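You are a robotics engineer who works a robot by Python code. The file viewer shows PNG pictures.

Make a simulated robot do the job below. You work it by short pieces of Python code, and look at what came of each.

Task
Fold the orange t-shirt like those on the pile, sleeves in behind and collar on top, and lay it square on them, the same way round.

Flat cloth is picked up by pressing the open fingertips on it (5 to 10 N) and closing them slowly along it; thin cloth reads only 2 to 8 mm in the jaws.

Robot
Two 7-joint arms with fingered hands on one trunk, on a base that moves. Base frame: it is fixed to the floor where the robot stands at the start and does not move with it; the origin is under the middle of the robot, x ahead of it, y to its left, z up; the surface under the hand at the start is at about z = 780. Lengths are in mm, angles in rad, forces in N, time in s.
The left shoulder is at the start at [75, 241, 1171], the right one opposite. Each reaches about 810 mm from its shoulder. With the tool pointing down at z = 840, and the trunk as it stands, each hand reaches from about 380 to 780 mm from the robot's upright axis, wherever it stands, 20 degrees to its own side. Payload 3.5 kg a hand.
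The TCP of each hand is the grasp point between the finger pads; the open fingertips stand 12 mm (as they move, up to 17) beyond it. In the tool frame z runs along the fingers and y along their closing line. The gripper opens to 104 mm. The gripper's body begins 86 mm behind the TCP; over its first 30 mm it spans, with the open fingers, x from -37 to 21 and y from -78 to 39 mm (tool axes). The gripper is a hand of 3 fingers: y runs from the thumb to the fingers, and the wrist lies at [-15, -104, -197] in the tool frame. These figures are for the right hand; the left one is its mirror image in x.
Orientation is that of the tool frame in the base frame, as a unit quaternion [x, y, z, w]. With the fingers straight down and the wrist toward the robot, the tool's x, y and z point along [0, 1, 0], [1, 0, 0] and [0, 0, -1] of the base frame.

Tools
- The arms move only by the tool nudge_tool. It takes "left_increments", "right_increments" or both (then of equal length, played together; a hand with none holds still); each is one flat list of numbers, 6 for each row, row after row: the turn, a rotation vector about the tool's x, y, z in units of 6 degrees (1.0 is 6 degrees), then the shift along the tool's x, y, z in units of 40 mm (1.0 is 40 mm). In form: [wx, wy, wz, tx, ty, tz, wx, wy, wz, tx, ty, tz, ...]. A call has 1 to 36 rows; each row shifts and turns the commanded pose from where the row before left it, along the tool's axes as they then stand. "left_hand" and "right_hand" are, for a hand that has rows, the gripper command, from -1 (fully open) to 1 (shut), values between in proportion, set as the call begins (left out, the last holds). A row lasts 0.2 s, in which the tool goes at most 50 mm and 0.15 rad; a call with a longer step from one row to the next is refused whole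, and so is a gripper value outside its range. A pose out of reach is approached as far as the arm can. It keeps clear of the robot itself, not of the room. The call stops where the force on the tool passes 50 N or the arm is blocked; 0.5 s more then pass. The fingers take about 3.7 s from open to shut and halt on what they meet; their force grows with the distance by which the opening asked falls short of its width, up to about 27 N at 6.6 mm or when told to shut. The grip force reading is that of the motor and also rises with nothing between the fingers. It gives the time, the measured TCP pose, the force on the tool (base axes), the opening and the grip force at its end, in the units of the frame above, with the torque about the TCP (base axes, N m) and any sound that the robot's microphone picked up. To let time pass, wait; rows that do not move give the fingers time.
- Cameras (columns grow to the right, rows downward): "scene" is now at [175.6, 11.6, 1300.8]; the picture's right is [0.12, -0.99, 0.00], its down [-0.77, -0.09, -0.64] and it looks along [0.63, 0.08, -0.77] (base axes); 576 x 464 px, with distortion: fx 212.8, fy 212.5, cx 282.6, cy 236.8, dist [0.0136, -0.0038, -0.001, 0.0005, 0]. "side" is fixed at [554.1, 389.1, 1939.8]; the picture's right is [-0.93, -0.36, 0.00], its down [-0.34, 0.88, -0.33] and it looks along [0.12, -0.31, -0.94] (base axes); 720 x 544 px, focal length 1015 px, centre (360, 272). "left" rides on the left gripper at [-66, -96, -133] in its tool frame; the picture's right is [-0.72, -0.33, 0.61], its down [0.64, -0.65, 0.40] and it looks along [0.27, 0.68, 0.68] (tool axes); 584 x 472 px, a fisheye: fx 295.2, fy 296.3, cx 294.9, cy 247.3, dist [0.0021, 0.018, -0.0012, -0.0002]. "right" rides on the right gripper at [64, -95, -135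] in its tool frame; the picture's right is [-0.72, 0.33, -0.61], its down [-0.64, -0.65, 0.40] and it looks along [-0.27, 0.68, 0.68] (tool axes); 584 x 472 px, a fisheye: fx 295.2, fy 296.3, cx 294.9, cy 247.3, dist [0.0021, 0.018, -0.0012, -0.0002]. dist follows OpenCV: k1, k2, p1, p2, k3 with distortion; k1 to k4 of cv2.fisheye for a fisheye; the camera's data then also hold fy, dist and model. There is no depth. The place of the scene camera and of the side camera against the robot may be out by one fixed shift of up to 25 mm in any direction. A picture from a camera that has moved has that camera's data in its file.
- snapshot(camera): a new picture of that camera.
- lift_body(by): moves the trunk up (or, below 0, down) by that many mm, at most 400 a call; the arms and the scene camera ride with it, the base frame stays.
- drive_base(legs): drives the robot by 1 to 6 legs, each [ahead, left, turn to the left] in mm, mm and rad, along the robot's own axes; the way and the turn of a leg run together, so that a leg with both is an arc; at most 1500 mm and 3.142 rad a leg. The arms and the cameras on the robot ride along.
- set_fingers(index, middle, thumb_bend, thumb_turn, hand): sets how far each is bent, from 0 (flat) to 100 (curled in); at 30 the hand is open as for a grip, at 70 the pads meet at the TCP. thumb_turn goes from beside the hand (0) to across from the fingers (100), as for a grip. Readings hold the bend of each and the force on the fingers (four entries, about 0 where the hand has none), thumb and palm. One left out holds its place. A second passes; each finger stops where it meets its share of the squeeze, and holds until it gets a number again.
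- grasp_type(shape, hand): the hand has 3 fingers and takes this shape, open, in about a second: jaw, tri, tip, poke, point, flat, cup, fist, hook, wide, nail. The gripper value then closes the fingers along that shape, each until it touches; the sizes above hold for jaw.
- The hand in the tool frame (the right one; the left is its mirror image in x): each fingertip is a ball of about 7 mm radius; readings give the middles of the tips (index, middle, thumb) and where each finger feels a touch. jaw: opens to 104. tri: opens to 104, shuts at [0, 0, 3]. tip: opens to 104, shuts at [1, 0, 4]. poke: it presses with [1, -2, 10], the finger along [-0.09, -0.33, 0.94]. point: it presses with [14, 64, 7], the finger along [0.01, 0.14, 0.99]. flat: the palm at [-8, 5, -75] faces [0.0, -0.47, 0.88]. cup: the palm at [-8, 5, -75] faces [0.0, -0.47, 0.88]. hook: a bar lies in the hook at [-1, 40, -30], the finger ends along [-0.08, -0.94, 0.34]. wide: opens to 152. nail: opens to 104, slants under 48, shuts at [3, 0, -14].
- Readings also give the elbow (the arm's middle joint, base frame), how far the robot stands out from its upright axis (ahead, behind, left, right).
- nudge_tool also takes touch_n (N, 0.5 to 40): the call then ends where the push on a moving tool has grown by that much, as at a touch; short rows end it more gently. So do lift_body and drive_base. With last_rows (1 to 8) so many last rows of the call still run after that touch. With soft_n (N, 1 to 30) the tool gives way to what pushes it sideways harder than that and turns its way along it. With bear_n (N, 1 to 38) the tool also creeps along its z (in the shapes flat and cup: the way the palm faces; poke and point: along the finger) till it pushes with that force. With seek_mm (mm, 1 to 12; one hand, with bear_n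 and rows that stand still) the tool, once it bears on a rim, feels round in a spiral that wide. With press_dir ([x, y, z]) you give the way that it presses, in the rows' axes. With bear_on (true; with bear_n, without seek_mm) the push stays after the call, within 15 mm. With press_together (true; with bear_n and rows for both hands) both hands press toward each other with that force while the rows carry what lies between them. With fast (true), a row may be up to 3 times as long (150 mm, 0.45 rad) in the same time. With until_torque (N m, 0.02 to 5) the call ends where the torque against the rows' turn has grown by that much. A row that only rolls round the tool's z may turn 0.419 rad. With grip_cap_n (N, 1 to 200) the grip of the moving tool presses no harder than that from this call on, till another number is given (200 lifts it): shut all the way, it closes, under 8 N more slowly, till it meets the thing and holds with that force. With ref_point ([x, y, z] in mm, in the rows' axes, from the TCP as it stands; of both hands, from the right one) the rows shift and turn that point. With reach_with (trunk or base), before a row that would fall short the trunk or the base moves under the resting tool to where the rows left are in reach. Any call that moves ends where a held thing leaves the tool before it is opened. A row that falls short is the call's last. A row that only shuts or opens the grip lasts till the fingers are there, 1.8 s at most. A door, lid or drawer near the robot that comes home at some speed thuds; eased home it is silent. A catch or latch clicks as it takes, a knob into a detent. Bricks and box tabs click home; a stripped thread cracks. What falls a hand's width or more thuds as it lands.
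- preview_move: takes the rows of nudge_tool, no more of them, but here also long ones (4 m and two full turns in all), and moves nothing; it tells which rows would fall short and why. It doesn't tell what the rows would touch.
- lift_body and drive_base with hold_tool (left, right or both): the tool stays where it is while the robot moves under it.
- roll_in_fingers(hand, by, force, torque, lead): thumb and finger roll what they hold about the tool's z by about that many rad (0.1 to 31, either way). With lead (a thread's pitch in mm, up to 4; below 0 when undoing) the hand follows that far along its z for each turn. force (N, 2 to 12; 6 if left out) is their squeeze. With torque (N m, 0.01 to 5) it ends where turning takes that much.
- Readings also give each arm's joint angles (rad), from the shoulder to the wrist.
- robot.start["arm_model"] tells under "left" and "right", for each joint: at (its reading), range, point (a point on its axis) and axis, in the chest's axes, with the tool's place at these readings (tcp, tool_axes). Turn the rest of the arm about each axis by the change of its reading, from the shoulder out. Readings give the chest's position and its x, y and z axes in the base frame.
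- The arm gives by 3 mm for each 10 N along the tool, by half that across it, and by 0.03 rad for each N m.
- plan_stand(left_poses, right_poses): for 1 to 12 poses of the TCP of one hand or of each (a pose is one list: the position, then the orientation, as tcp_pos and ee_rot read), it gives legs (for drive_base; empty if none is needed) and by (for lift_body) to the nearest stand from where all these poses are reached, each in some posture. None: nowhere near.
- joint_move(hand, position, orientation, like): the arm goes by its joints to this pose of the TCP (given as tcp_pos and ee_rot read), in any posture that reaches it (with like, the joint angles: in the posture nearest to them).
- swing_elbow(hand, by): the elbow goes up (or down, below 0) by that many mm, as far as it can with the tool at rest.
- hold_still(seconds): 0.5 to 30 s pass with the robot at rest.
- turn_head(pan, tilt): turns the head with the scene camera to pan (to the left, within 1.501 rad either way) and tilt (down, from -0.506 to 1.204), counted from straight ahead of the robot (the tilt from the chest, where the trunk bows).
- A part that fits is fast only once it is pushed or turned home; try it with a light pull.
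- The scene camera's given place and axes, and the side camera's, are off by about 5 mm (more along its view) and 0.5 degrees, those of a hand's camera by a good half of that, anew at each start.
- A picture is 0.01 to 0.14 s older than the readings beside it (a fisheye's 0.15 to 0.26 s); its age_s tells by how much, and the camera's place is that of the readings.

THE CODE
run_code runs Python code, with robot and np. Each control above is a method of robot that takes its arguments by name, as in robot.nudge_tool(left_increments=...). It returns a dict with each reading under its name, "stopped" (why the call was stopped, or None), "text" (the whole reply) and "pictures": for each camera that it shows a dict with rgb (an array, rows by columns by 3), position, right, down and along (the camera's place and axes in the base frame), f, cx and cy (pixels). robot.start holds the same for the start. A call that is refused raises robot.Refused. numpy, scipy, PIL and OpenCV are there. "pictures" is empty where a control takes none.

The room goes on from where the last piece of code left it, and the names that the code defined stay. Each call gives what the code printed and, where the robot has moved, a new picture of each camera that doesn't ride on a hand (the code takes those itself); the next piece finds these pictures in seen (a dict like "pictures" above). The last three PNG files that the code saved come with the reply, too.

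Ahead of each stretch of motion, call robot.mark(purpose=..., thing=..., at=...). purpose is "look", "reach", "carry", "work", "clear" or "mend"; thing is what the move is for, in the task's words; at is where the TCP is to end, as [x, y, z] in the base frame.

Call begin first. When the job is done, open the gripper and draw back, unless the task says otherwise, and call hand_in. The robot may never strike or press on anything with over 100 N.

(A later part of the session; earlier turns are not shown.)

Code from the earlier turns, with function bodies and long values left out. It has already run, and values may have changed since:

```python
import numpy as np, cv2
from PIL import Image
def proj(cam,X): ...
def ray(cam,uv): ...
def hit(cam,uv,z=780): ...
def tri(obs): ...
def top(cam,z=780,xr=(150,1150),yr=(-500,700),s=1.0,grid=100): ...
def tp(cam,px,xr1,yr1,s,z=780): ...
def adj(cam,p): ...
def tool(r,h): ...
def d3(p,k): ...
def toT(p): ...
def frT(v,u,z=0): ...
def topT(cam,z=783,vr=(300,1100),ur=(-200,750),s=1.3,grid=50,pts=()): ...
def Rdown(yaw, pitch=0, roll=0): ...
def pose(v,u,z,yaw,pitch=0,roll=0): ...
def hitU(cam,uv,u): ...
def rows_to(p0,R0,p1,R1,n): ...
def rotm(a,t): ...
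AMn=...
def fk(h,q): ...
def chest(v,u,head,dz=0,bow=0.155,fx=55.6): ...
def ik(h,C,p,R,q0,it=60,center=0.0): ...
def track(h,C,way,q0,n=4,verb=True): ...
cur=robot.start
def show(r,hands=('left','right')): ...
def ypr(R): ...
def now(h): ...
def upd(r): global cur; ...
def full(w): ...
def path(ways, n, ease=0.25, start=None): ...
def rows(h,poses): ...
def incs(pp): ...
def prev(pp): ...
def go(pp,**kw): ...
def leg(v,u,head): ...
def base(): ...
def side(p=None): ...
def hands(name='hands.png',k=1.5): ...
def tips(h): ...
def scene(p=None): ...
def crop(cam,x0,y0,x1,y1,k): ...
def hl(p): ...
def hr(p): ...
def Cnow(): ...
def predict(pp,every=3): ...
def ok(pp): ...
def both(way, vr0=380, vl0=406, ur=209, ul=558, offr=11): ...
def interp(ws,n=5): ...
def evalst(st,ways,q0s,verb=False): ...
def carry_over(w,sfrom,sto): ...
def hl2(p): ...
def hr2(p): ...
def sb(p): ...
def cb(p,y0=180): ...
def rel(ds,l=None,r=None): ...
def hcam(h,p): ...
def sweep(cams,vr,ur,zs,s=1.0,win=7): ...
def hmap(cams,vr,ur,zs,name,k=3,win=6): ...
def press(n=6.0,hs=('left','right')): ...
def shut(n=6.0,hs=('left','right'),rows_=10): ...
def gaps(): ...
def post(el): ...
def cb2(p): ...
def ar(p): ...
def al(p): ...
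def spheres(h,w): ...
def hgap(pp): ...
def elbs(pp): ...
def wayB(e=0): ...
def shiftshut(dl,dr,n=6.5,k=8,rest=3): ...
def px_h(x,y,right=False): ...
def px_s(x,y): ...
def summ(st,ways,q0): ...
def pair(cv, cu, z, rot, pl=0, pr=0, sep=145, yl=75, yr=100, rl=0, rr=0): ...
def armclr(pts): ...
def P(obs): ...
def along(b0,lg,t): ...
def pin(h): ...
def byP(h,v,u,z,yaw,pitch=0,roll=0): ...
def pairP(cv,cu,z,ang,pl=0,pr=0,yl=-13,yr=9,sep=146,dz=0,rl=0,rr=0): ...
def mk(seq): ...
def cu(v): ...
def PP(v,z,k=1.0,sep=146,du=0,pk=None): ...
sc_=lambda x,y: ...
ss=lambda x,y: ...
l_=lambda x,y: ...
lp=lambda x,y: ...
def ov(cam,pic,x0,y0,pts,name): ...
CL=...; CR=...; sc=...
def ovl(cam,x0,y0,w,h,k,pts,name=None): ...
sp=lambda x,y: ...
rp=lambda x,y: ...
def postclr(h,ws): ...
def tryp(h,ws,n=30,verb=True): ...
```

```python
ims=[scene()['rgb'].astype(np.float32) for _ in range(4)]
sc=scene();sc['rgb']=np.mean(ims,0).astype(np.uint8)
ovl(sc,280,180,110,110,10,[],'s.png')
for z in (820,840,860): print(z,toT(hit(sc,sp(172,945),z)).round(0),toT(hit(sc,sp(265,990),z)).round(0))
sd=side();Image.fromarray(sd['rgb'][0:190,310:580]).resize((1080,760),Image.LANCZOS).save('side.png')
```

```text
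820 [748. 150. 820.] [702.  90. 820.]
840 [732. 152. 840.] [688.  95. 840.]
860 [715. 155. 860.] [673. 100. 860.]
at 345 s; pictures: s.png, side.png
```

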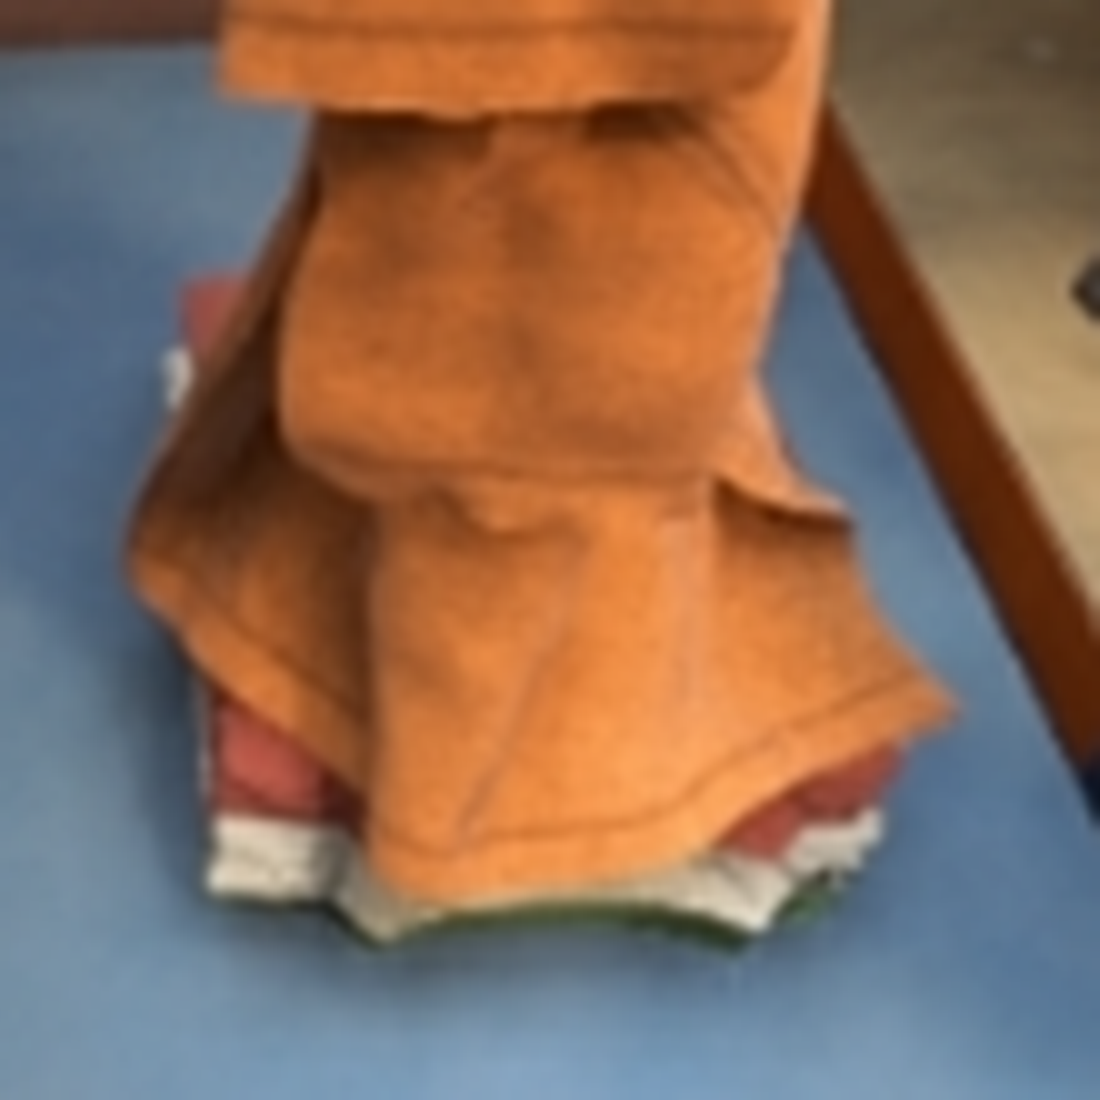

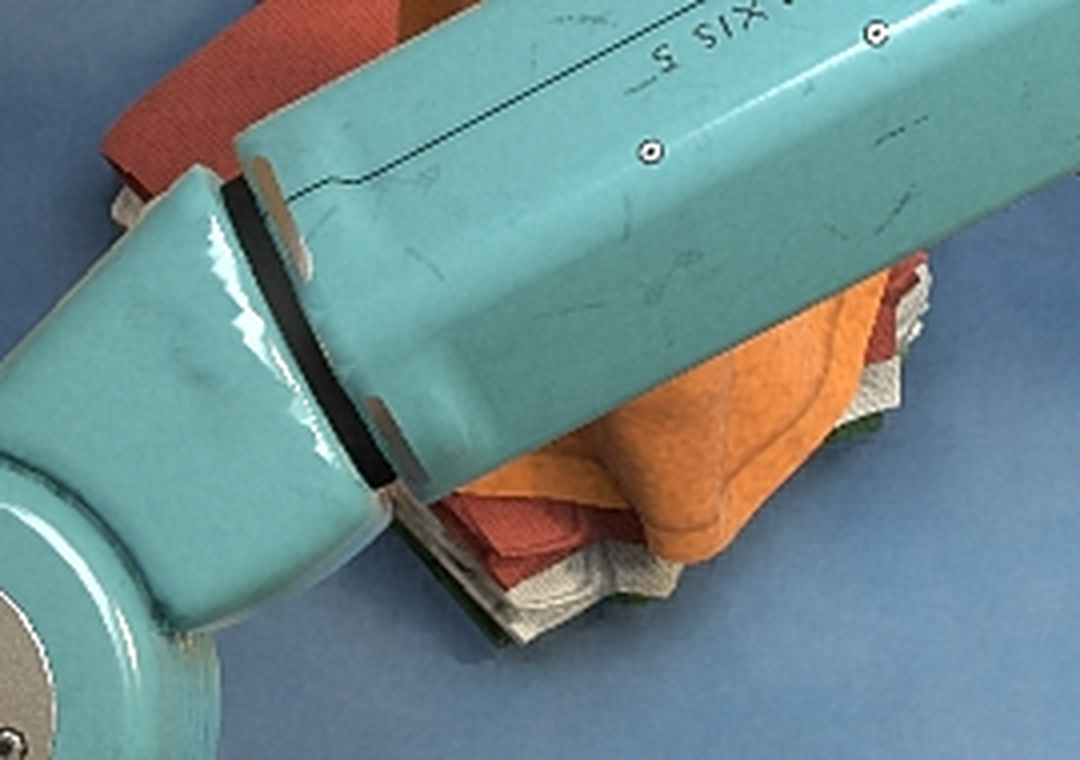

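```python
sp2=lambda x,y:(250+(x+20)/4-.5,(y-12)/4-.5)
print(P([(sc,sp2(447,388)),(CL,px_h(537,585))]))
ovl(CL,284,272,200,200,5,[(672,72,1193),(639,65,1069)],'l.png')
for yw,rl in ((-20,60),(-10,60),(-20,70)):
    pp=path({'right':[(625,-35,1100,0,15,40),(645,12,1200,yw,0,rl)]},16)
    pp['left']=np.array([now('left')]*16)
    print(yw,rl,postclr('right',pp['right']),hgap(pp),tryp('right',[(625,-35,1100,0,15,40),(645,12,1200,yw,0,rl),(675,88,1193,yw,0,rl)]),hgap({'left':[now('left')],'right':[full((675,88,1193,yw,0,rl))]}))
```

```text
(array([ 652.,   88., 1207.]), array([2.5, 2.5]))
-20 60 15.415560450580799 59.52836463376356 (0, [1.95, 0.89, -1.45, 2.12, 1.12, -0.8, 2.04], [358.0, -268.0, 1222.0], [516.0, -44.0, 1279.0]) 0.7582517084736224
-10 60 13.050472859607744 75.58200588798728 (0, [1.94, 0.9, -1.46, 2.0, 1.43, -0.65, 1.64], [356.0, -270.0, 1219.0], [541.0, -70.0, 1279.0]) 17.996881498865562
-20 70 13.29873796034768 76.55167855023774 (0, [1.81, 0.94, -1.39, 2.17, 0.92, -0.67, 2.21], [350.0, -277.0, 1192.0], [512.0, -55.0, 1246.0]) 12.191773186892618
at 345 s; pictures: l.png
```

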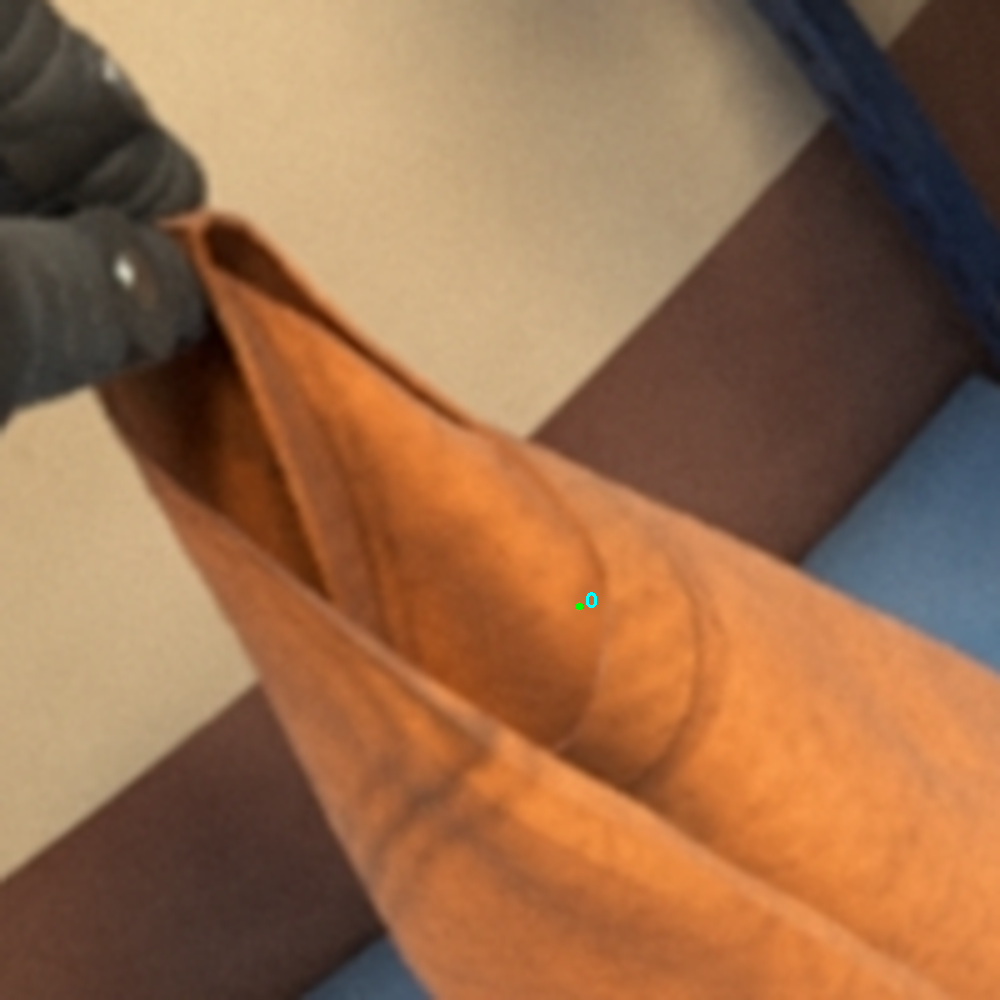

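```python
pp=path({'right':[(612,-15,1100,2,17,42),(634,30,1187,-12,0,68)]},16)
q=dict(pp);q['left']=np.array([now('left')]*16)
print(postclr('right',pp['right']),hgap(q),hgap({'left':[now('left')],'right':[full((658,100,1178,-12,0,68))]}));prev(pp);elbs(pp)
if ok(pp) and postclr('right',pp['right'])>20:
    robot.mark(purpose='mend',thing='orange t-shirt',at=[float(x) for x in frT(658,100,1178)])
    r=go(pp,right_hand=0.45)
    a,b=hands(k=1.4);CL,CR=hcam('left',a),hcam('right',b)
    ovl(CL,284,232,240,240,4.5,[(652,83,1178),(658,100,1178)],'l.png')
    ovl(CR,90,120,320,320,3.5,[(652,83,1178),(658,100,1178)],'r.png')
```

```text
35.67634618393747 76.10403477923403 15.328145063795091
right_increments max step 17.3 mm 5.0 deg
every row is in reach
right ik err 0 max elbow u -306 post 372 min z 1134 end [ 279. -306. 1194.] [ 1.87  1.19 -1.46  2.16  1.54 -0.49  1.55]
t 348.5 stopped None
  left [ 694.8   77.8 1269.9] ypr [-18.   38.1  -0.2] F [2.0, 0.2, -0.9] w 0.0 gf 12.4 elb [ 583.  407. 1264.] q [ 2.01  0.12 -1.21  1.78  0.6  -1.73  1.29]
  right [ 632.5   29.5 1187. ] ypr [-11.8   0.   67.9] F [1.2, -0.9, -1.1] w 29.9 gf 0.1 elb [ 278. -306. 1194.] q [ 1.88  1.19 -1.47  2.16  1.55 -0.48  1.54]
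at 349 s; pictures: scene, side, hands.png, l.png, r.png
```

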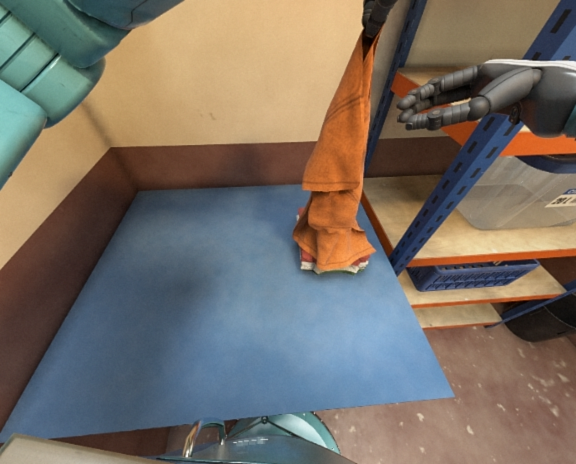

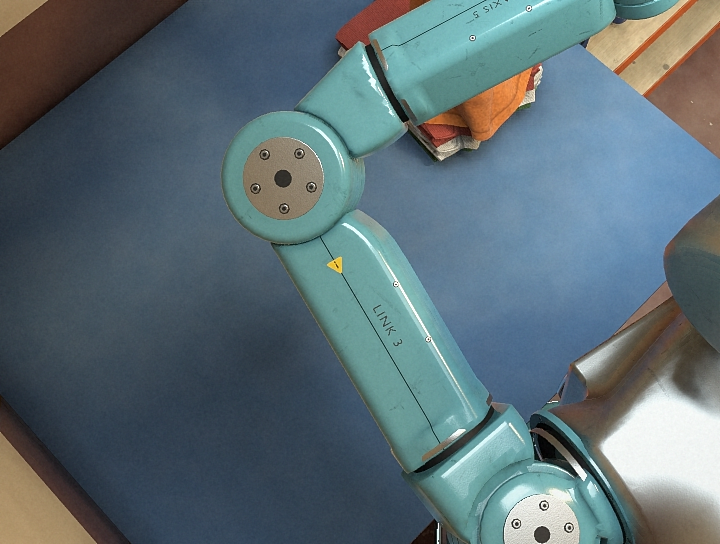

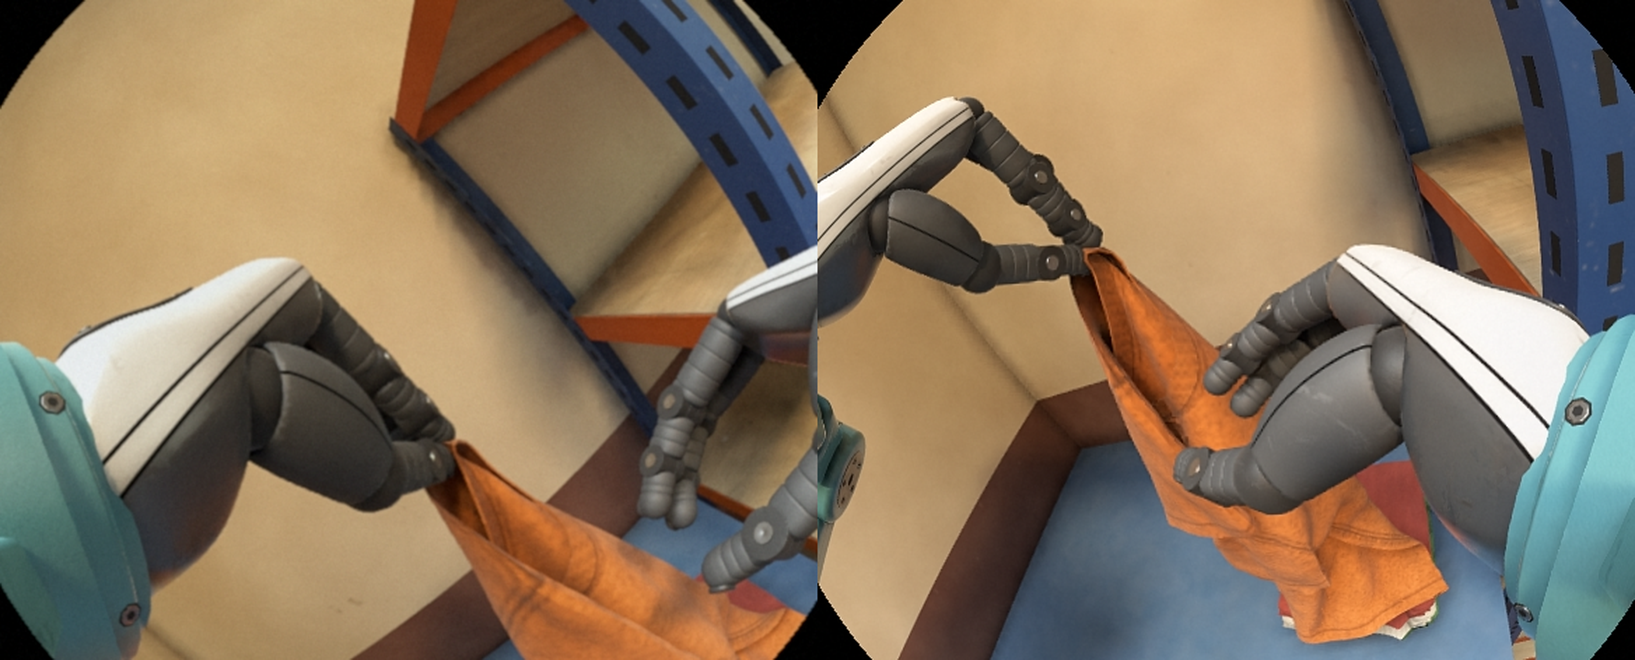

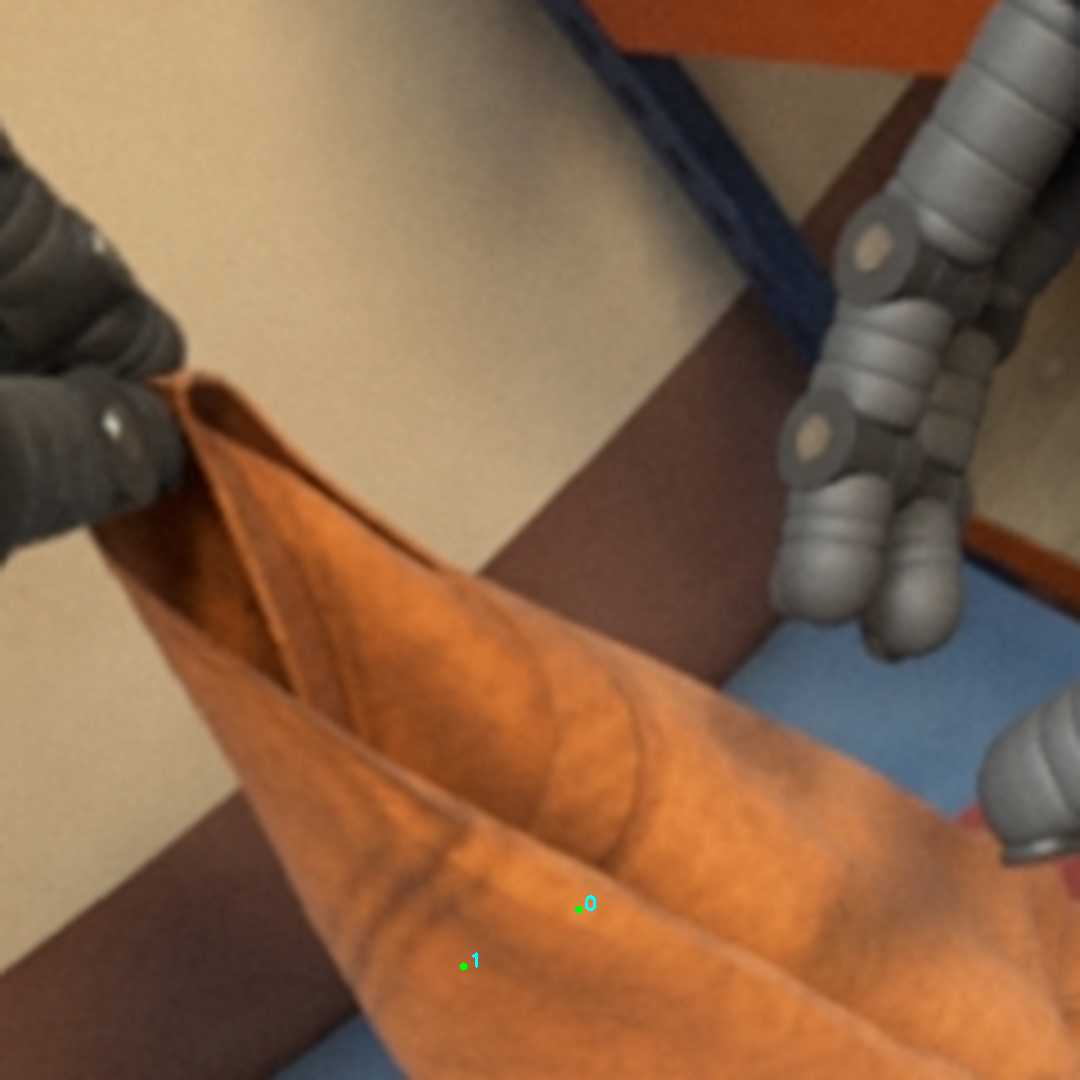

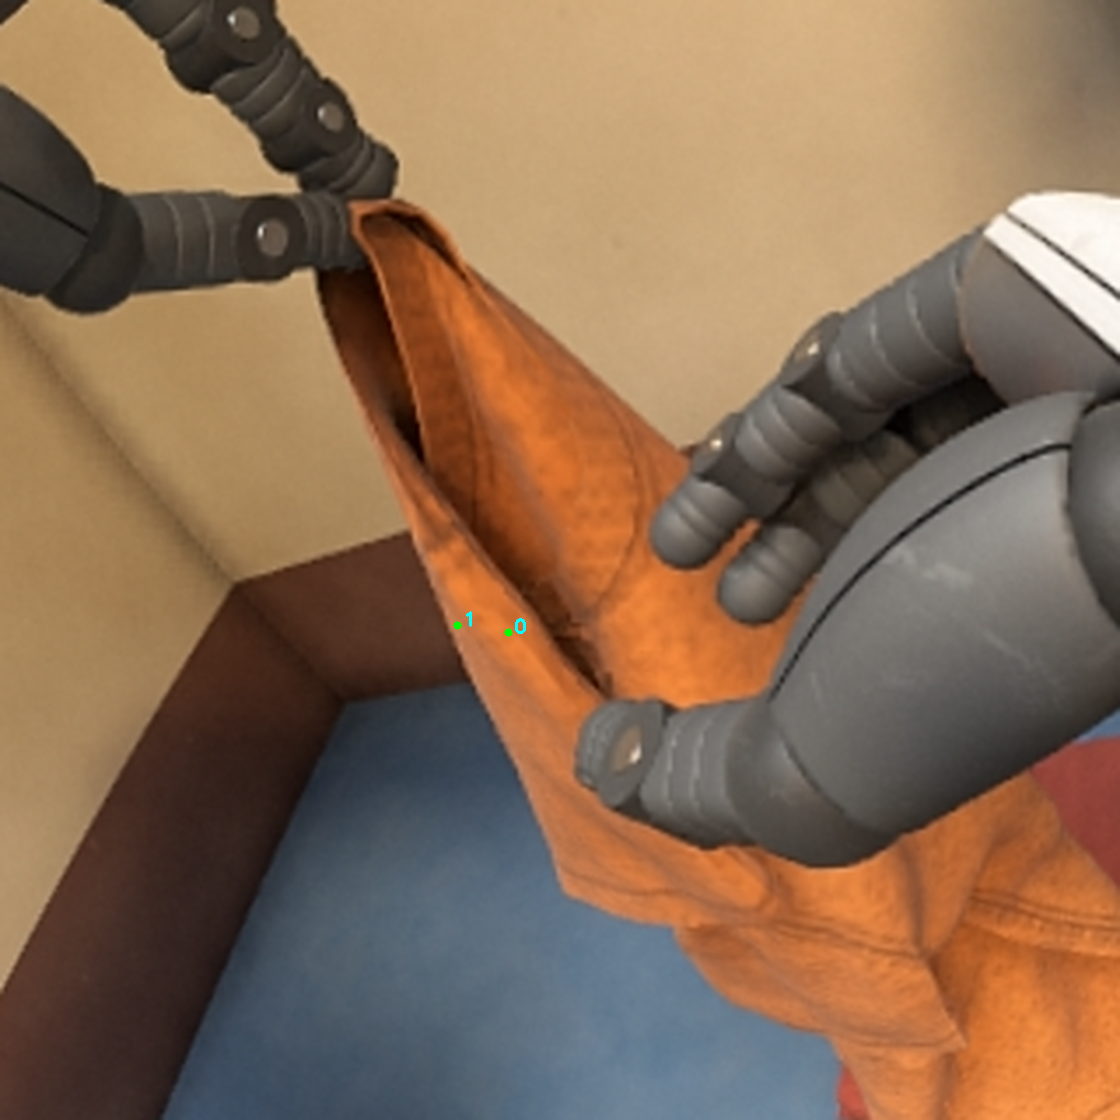

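```python
lp=lambda x,y:(284+x/4.5-.5,232+y/4.5-.5)
rp=lambda x,y:(90+x/3.5-.5,120+y/3.5-.5)
print('seam top',P([(CL,lp(472,816)),(CR,rp(462,523))]))
print('seam 10 in',P([(CL,lp(445,850)),(CR,rp(432,548))]))
def curve(cA,pa,cB,pb):
    pb=np.array(pb,float);t=np.linspace(0,len(pb)-1,200);B=np.stack([np.interp(t,range(len(pb)),pb[:,i]) for i in (0,1)],1)
    for x in pa:
        best=min(((tri([(cA,x),(cB,y)]),k) for k,y in enumerate(B)),key=lambda r_:r_[0][1][0])
        print('  ',toT(best[0][0]).round(0),round(best[0][1][0],1),best[1])
print('edge');curve(CL,[lp(*p) for p in [(160,605),(295,692),(400,768),(472,816),(600,872),(740,945)]],CR,[rp(*p) for p in [(325,310),(380,420),(425,472),(462,523),(530,608),(607,697),(660,770)]])
print('front collar seam');curve(CL,[lp(*p) for p in [(605,665),(640,740),(632,820),(605,858)]],CR,[rp(*p) for p in [(612,410),(636,470),(638,530),(615,580),(585,620),(560,632)]])
print('back collar edge');curve(CL,[lp(*p) for p in [(215,480),(260,600),(295,690)]],CR,[rp(*p) for p in [(355,225),(385,310),(412,400),(425,470)]])
```

```text
seam top (array([ 660.,   83., 1200.]), array([2.3, 2.3]))
seam 10 in (array([ 655.,   88., 1201.]), array([0.7, 0.7]))
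edge
   [ 676.   93. 1243.] 0.2 10
   [ 666.   88. 1227.] 0.0 36
   [ 666.   86. 1207.] 0.0 82
   [ 664.   85. 1194.] 0.0 108
   [ 657.   78. 1175.] 0.0 137
   [ 651.   72. 1148.] 0.1 174
front collar seam
   [ 683.   57. 1180.] 0.0 61
   [ 673.   62. 1174.] 0.0 103
   [ 667.   70. 1168.] 0.0 142
   [ 671.   77. 1162.] 0.1 153
back collar edge
   [ 676.   77. 1251.] 0.0 47
   [ 678.   84. 1234.] 0.1 105
   [ 677.   90. 1220.] 0.1 152
at 349 s; pictures: none, as the robot has not moved
```

```python
pp=path({'right':[(645,65,1192,-10,0,72),(651,98,1192,-9,0,74)]},8)
q=dict(pp);q['left']=np.array([now('left')]*8);print(hgap(q));prev(pp)
if ok(pp):
    r=go(pp);print(tips('right'))
    a,b=hands(k=1.4);CL,CR=hcam('left',a),hcam('right',b)
    ovl(CL,284,232,240,240,4.5,[],'l.png')
    ovl(CR,150,190,220,220,5,[],'r.png')
```

```text
30.667882608489833
right_increments max step 10.9 mm 1.3 deg
every row is in reach
t 350.6 stopped None
  left [ 694.8   77.9 1270. ] ypr [-18.   38.1  -0.2] F [2.0, 0.3, -1.1] w 0.0 gf 12.1 elb [ 583.  408. 1264.] q [ 2.01  0.12 -1.21  1.78  0.6  -1.73  1.29]
  right [ 650.7   97.8 1192.7] ypr [-9.   0.1 74. ] F [1.2, -1.0, -0.6] w 29.9 gf 0.0 elb [ 334. -285. 1192.] q [ 1.83  1.   -1.46  2.14  1.19 -0.41  1.93]
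[array([ 672.68218752,  100.18241941, 1197.63845638]), array([ 671.70189156,   93.78385801, 1181.60170385]), array([ 629.18479468,  103.5468271 , 1191.99597668])]
at 351 s; pictures: scene, side, hands.png, l.png, r.png
```

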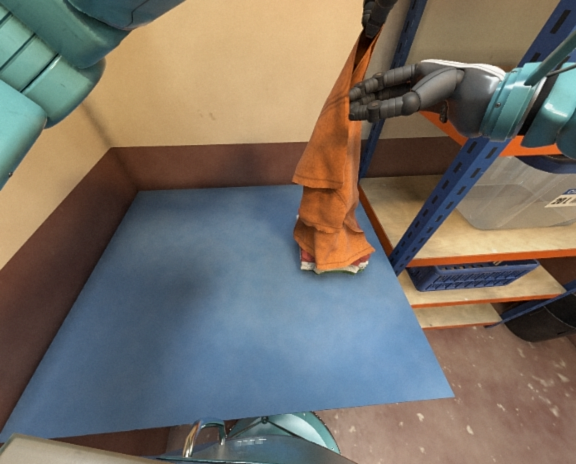

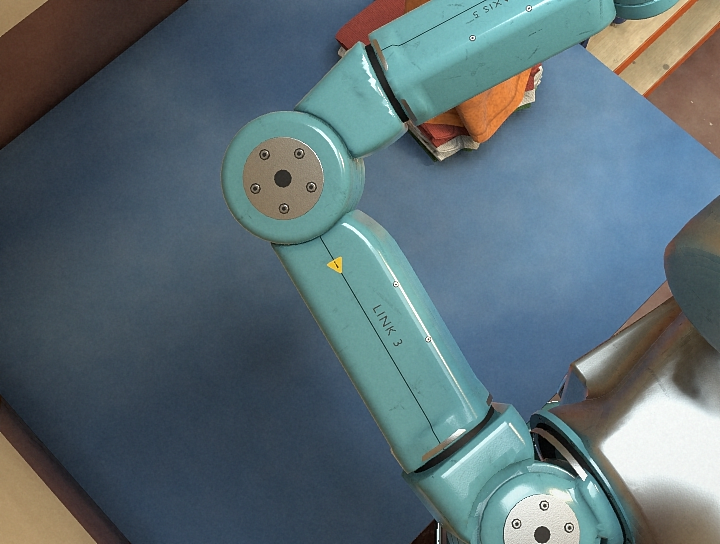

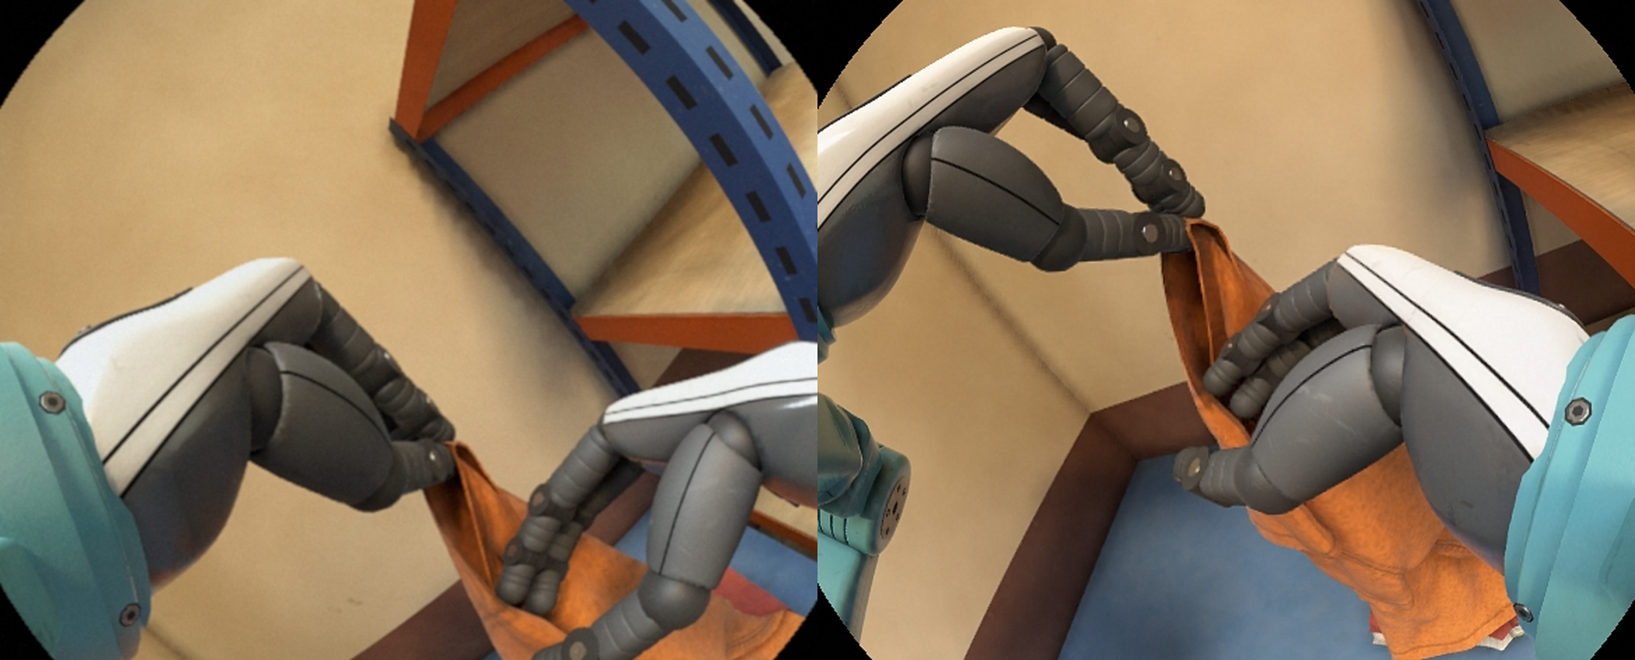

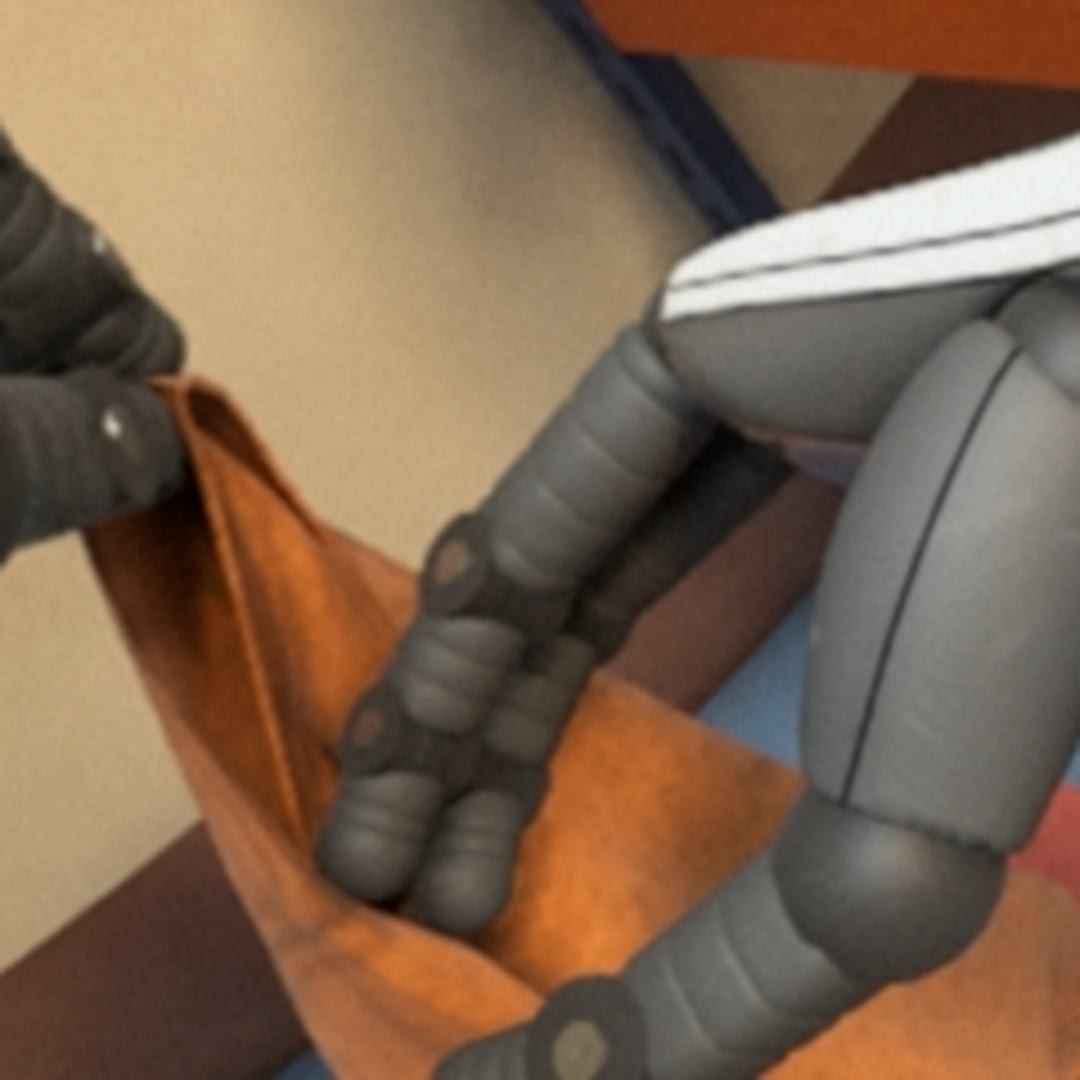

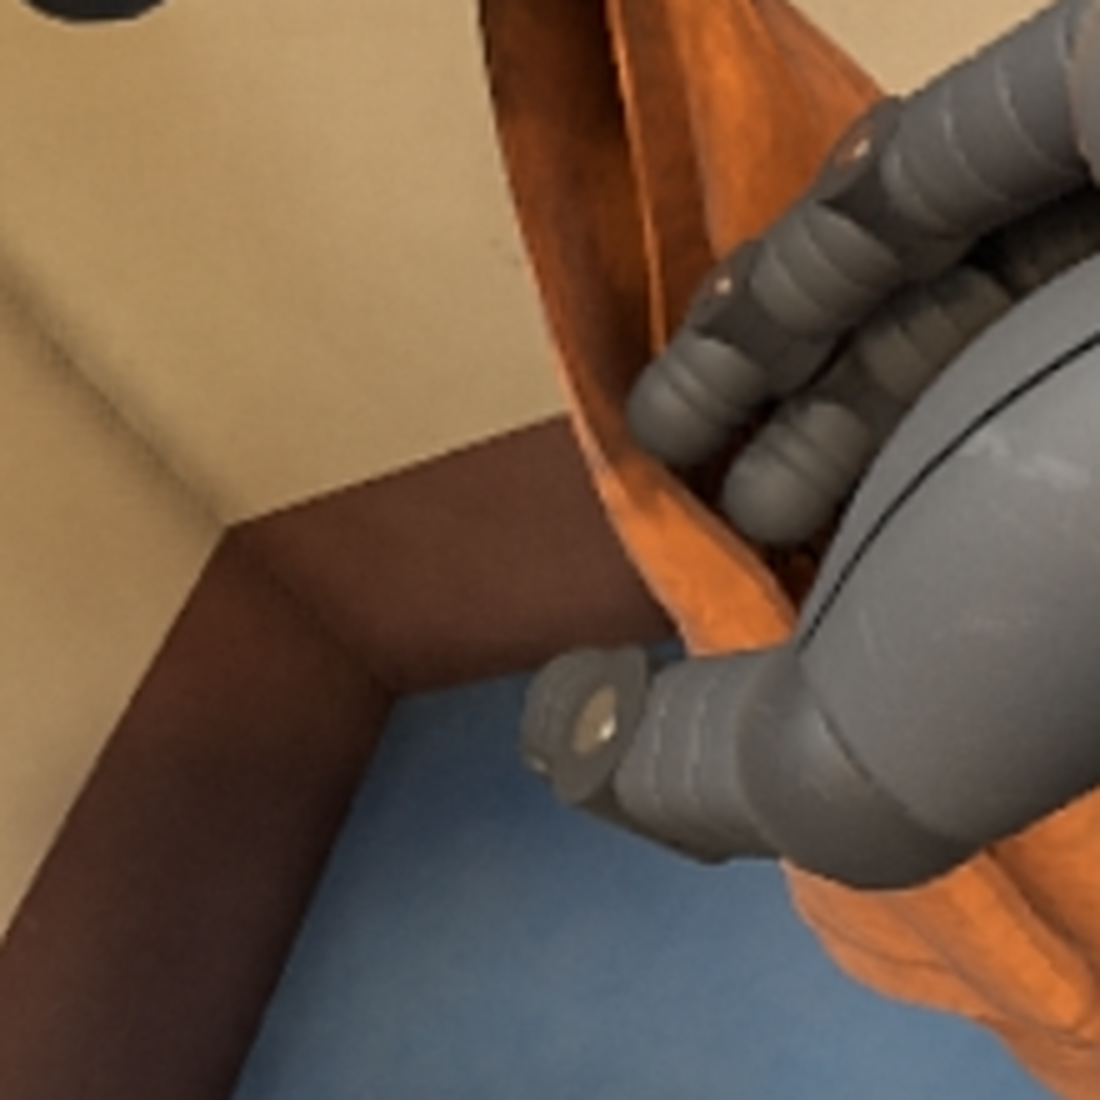

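```python
rp=lambda x,y:(150+x/5-.5,190+y/5-.5)
print('seam',P([(CL,lp(322,922)),(CR,rp(597,455))]))
print('edge');curve(CL,[lp(*p) for p in [(130,640),(210,760),(300,858),(380,905),(470,945),(535,990)]],CR,[rp(*p) for p in [(490,90),(520,220),(555,350),(600,430),(660,470),(720,525),(790,605),(850,690)]])
print('back collar edge');curve(CL,[lp(*p) for p in [(230,560),(270,700),(302,840)]],CR,[rp(*p) for p in [(610,0),(635,130),(655,260),(662,350),(665,420)]])
```

```text
seam (array([ 656.,  106., 1205.]), array([1., 1.]))
edge
   [ 672.   98. 1245.] 0.0 5
   [ 664.  101. 1229.] 0.0 38
   [ 656.  101. 1214.] 0.1 74
   [ 659.  100. 1197.] 0.0 119
   [ 656.   97. 1182.] 0.0 156
   [ 655.   96. 1167.] 0.0 183
back collar edge
   [ 676.   83. 1242.] 0.0 25
   [ 677.   93. 1221.] 0.0 86
   [ 677.  105. 1200.] 0.0 169
at 351 s; pictures: none, as the robot has not moved
```

```python
pp=path({'right':[(653,122,1193,-9,0,74)]},4)
q=dict(pp);q['left']=np.array([now('left')]*4);print(hgap(q));prev(pp)
r=go(pp);print(tips('right'))
a,b=hands(k=1.4);CL,CR=hcam('left',a),hcam('right',b)
ovl(CL,264,232,240,240,4.5,[],'l.png')
ovl(CR,150,190,220,220,5,[],'r.png');
```

```text
9.674534589346422
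right_increments max step 7.4 mm 0.0 deg
every row is in reach
t 352.0 stopped None
  left [ 694.9   77.9 1269.9] ypr [-18.   38.1  -0.2] F [2.1, 0.2, -1.1] w 0.0 gf 12.4 elb [ 583.  408. 1264.] q [ 2.01  0.12 -1.21  1.78  0.6  -1.73  1.29]
  right [ 652.9  122.1 1192.6] ypr [-9.   0.1 74. ] F [1.2, -0.9, 0.3] w 29.9 gf 0.1 elb [ 355. -275. 1187.] q [ 1.78  0.92 -1.41  2.15  1.06 -0.47  2.06]
[array([ 674.92278203,  124.45235423, 1197.53845638]), array([ 673.94248607,  118.05379283, 1181.50170385]), array([ 631.42538919,  127.81676192, 1191.89597668])]
at 352 s; pictures: scene, side, hands.png, l.png, r.png
```

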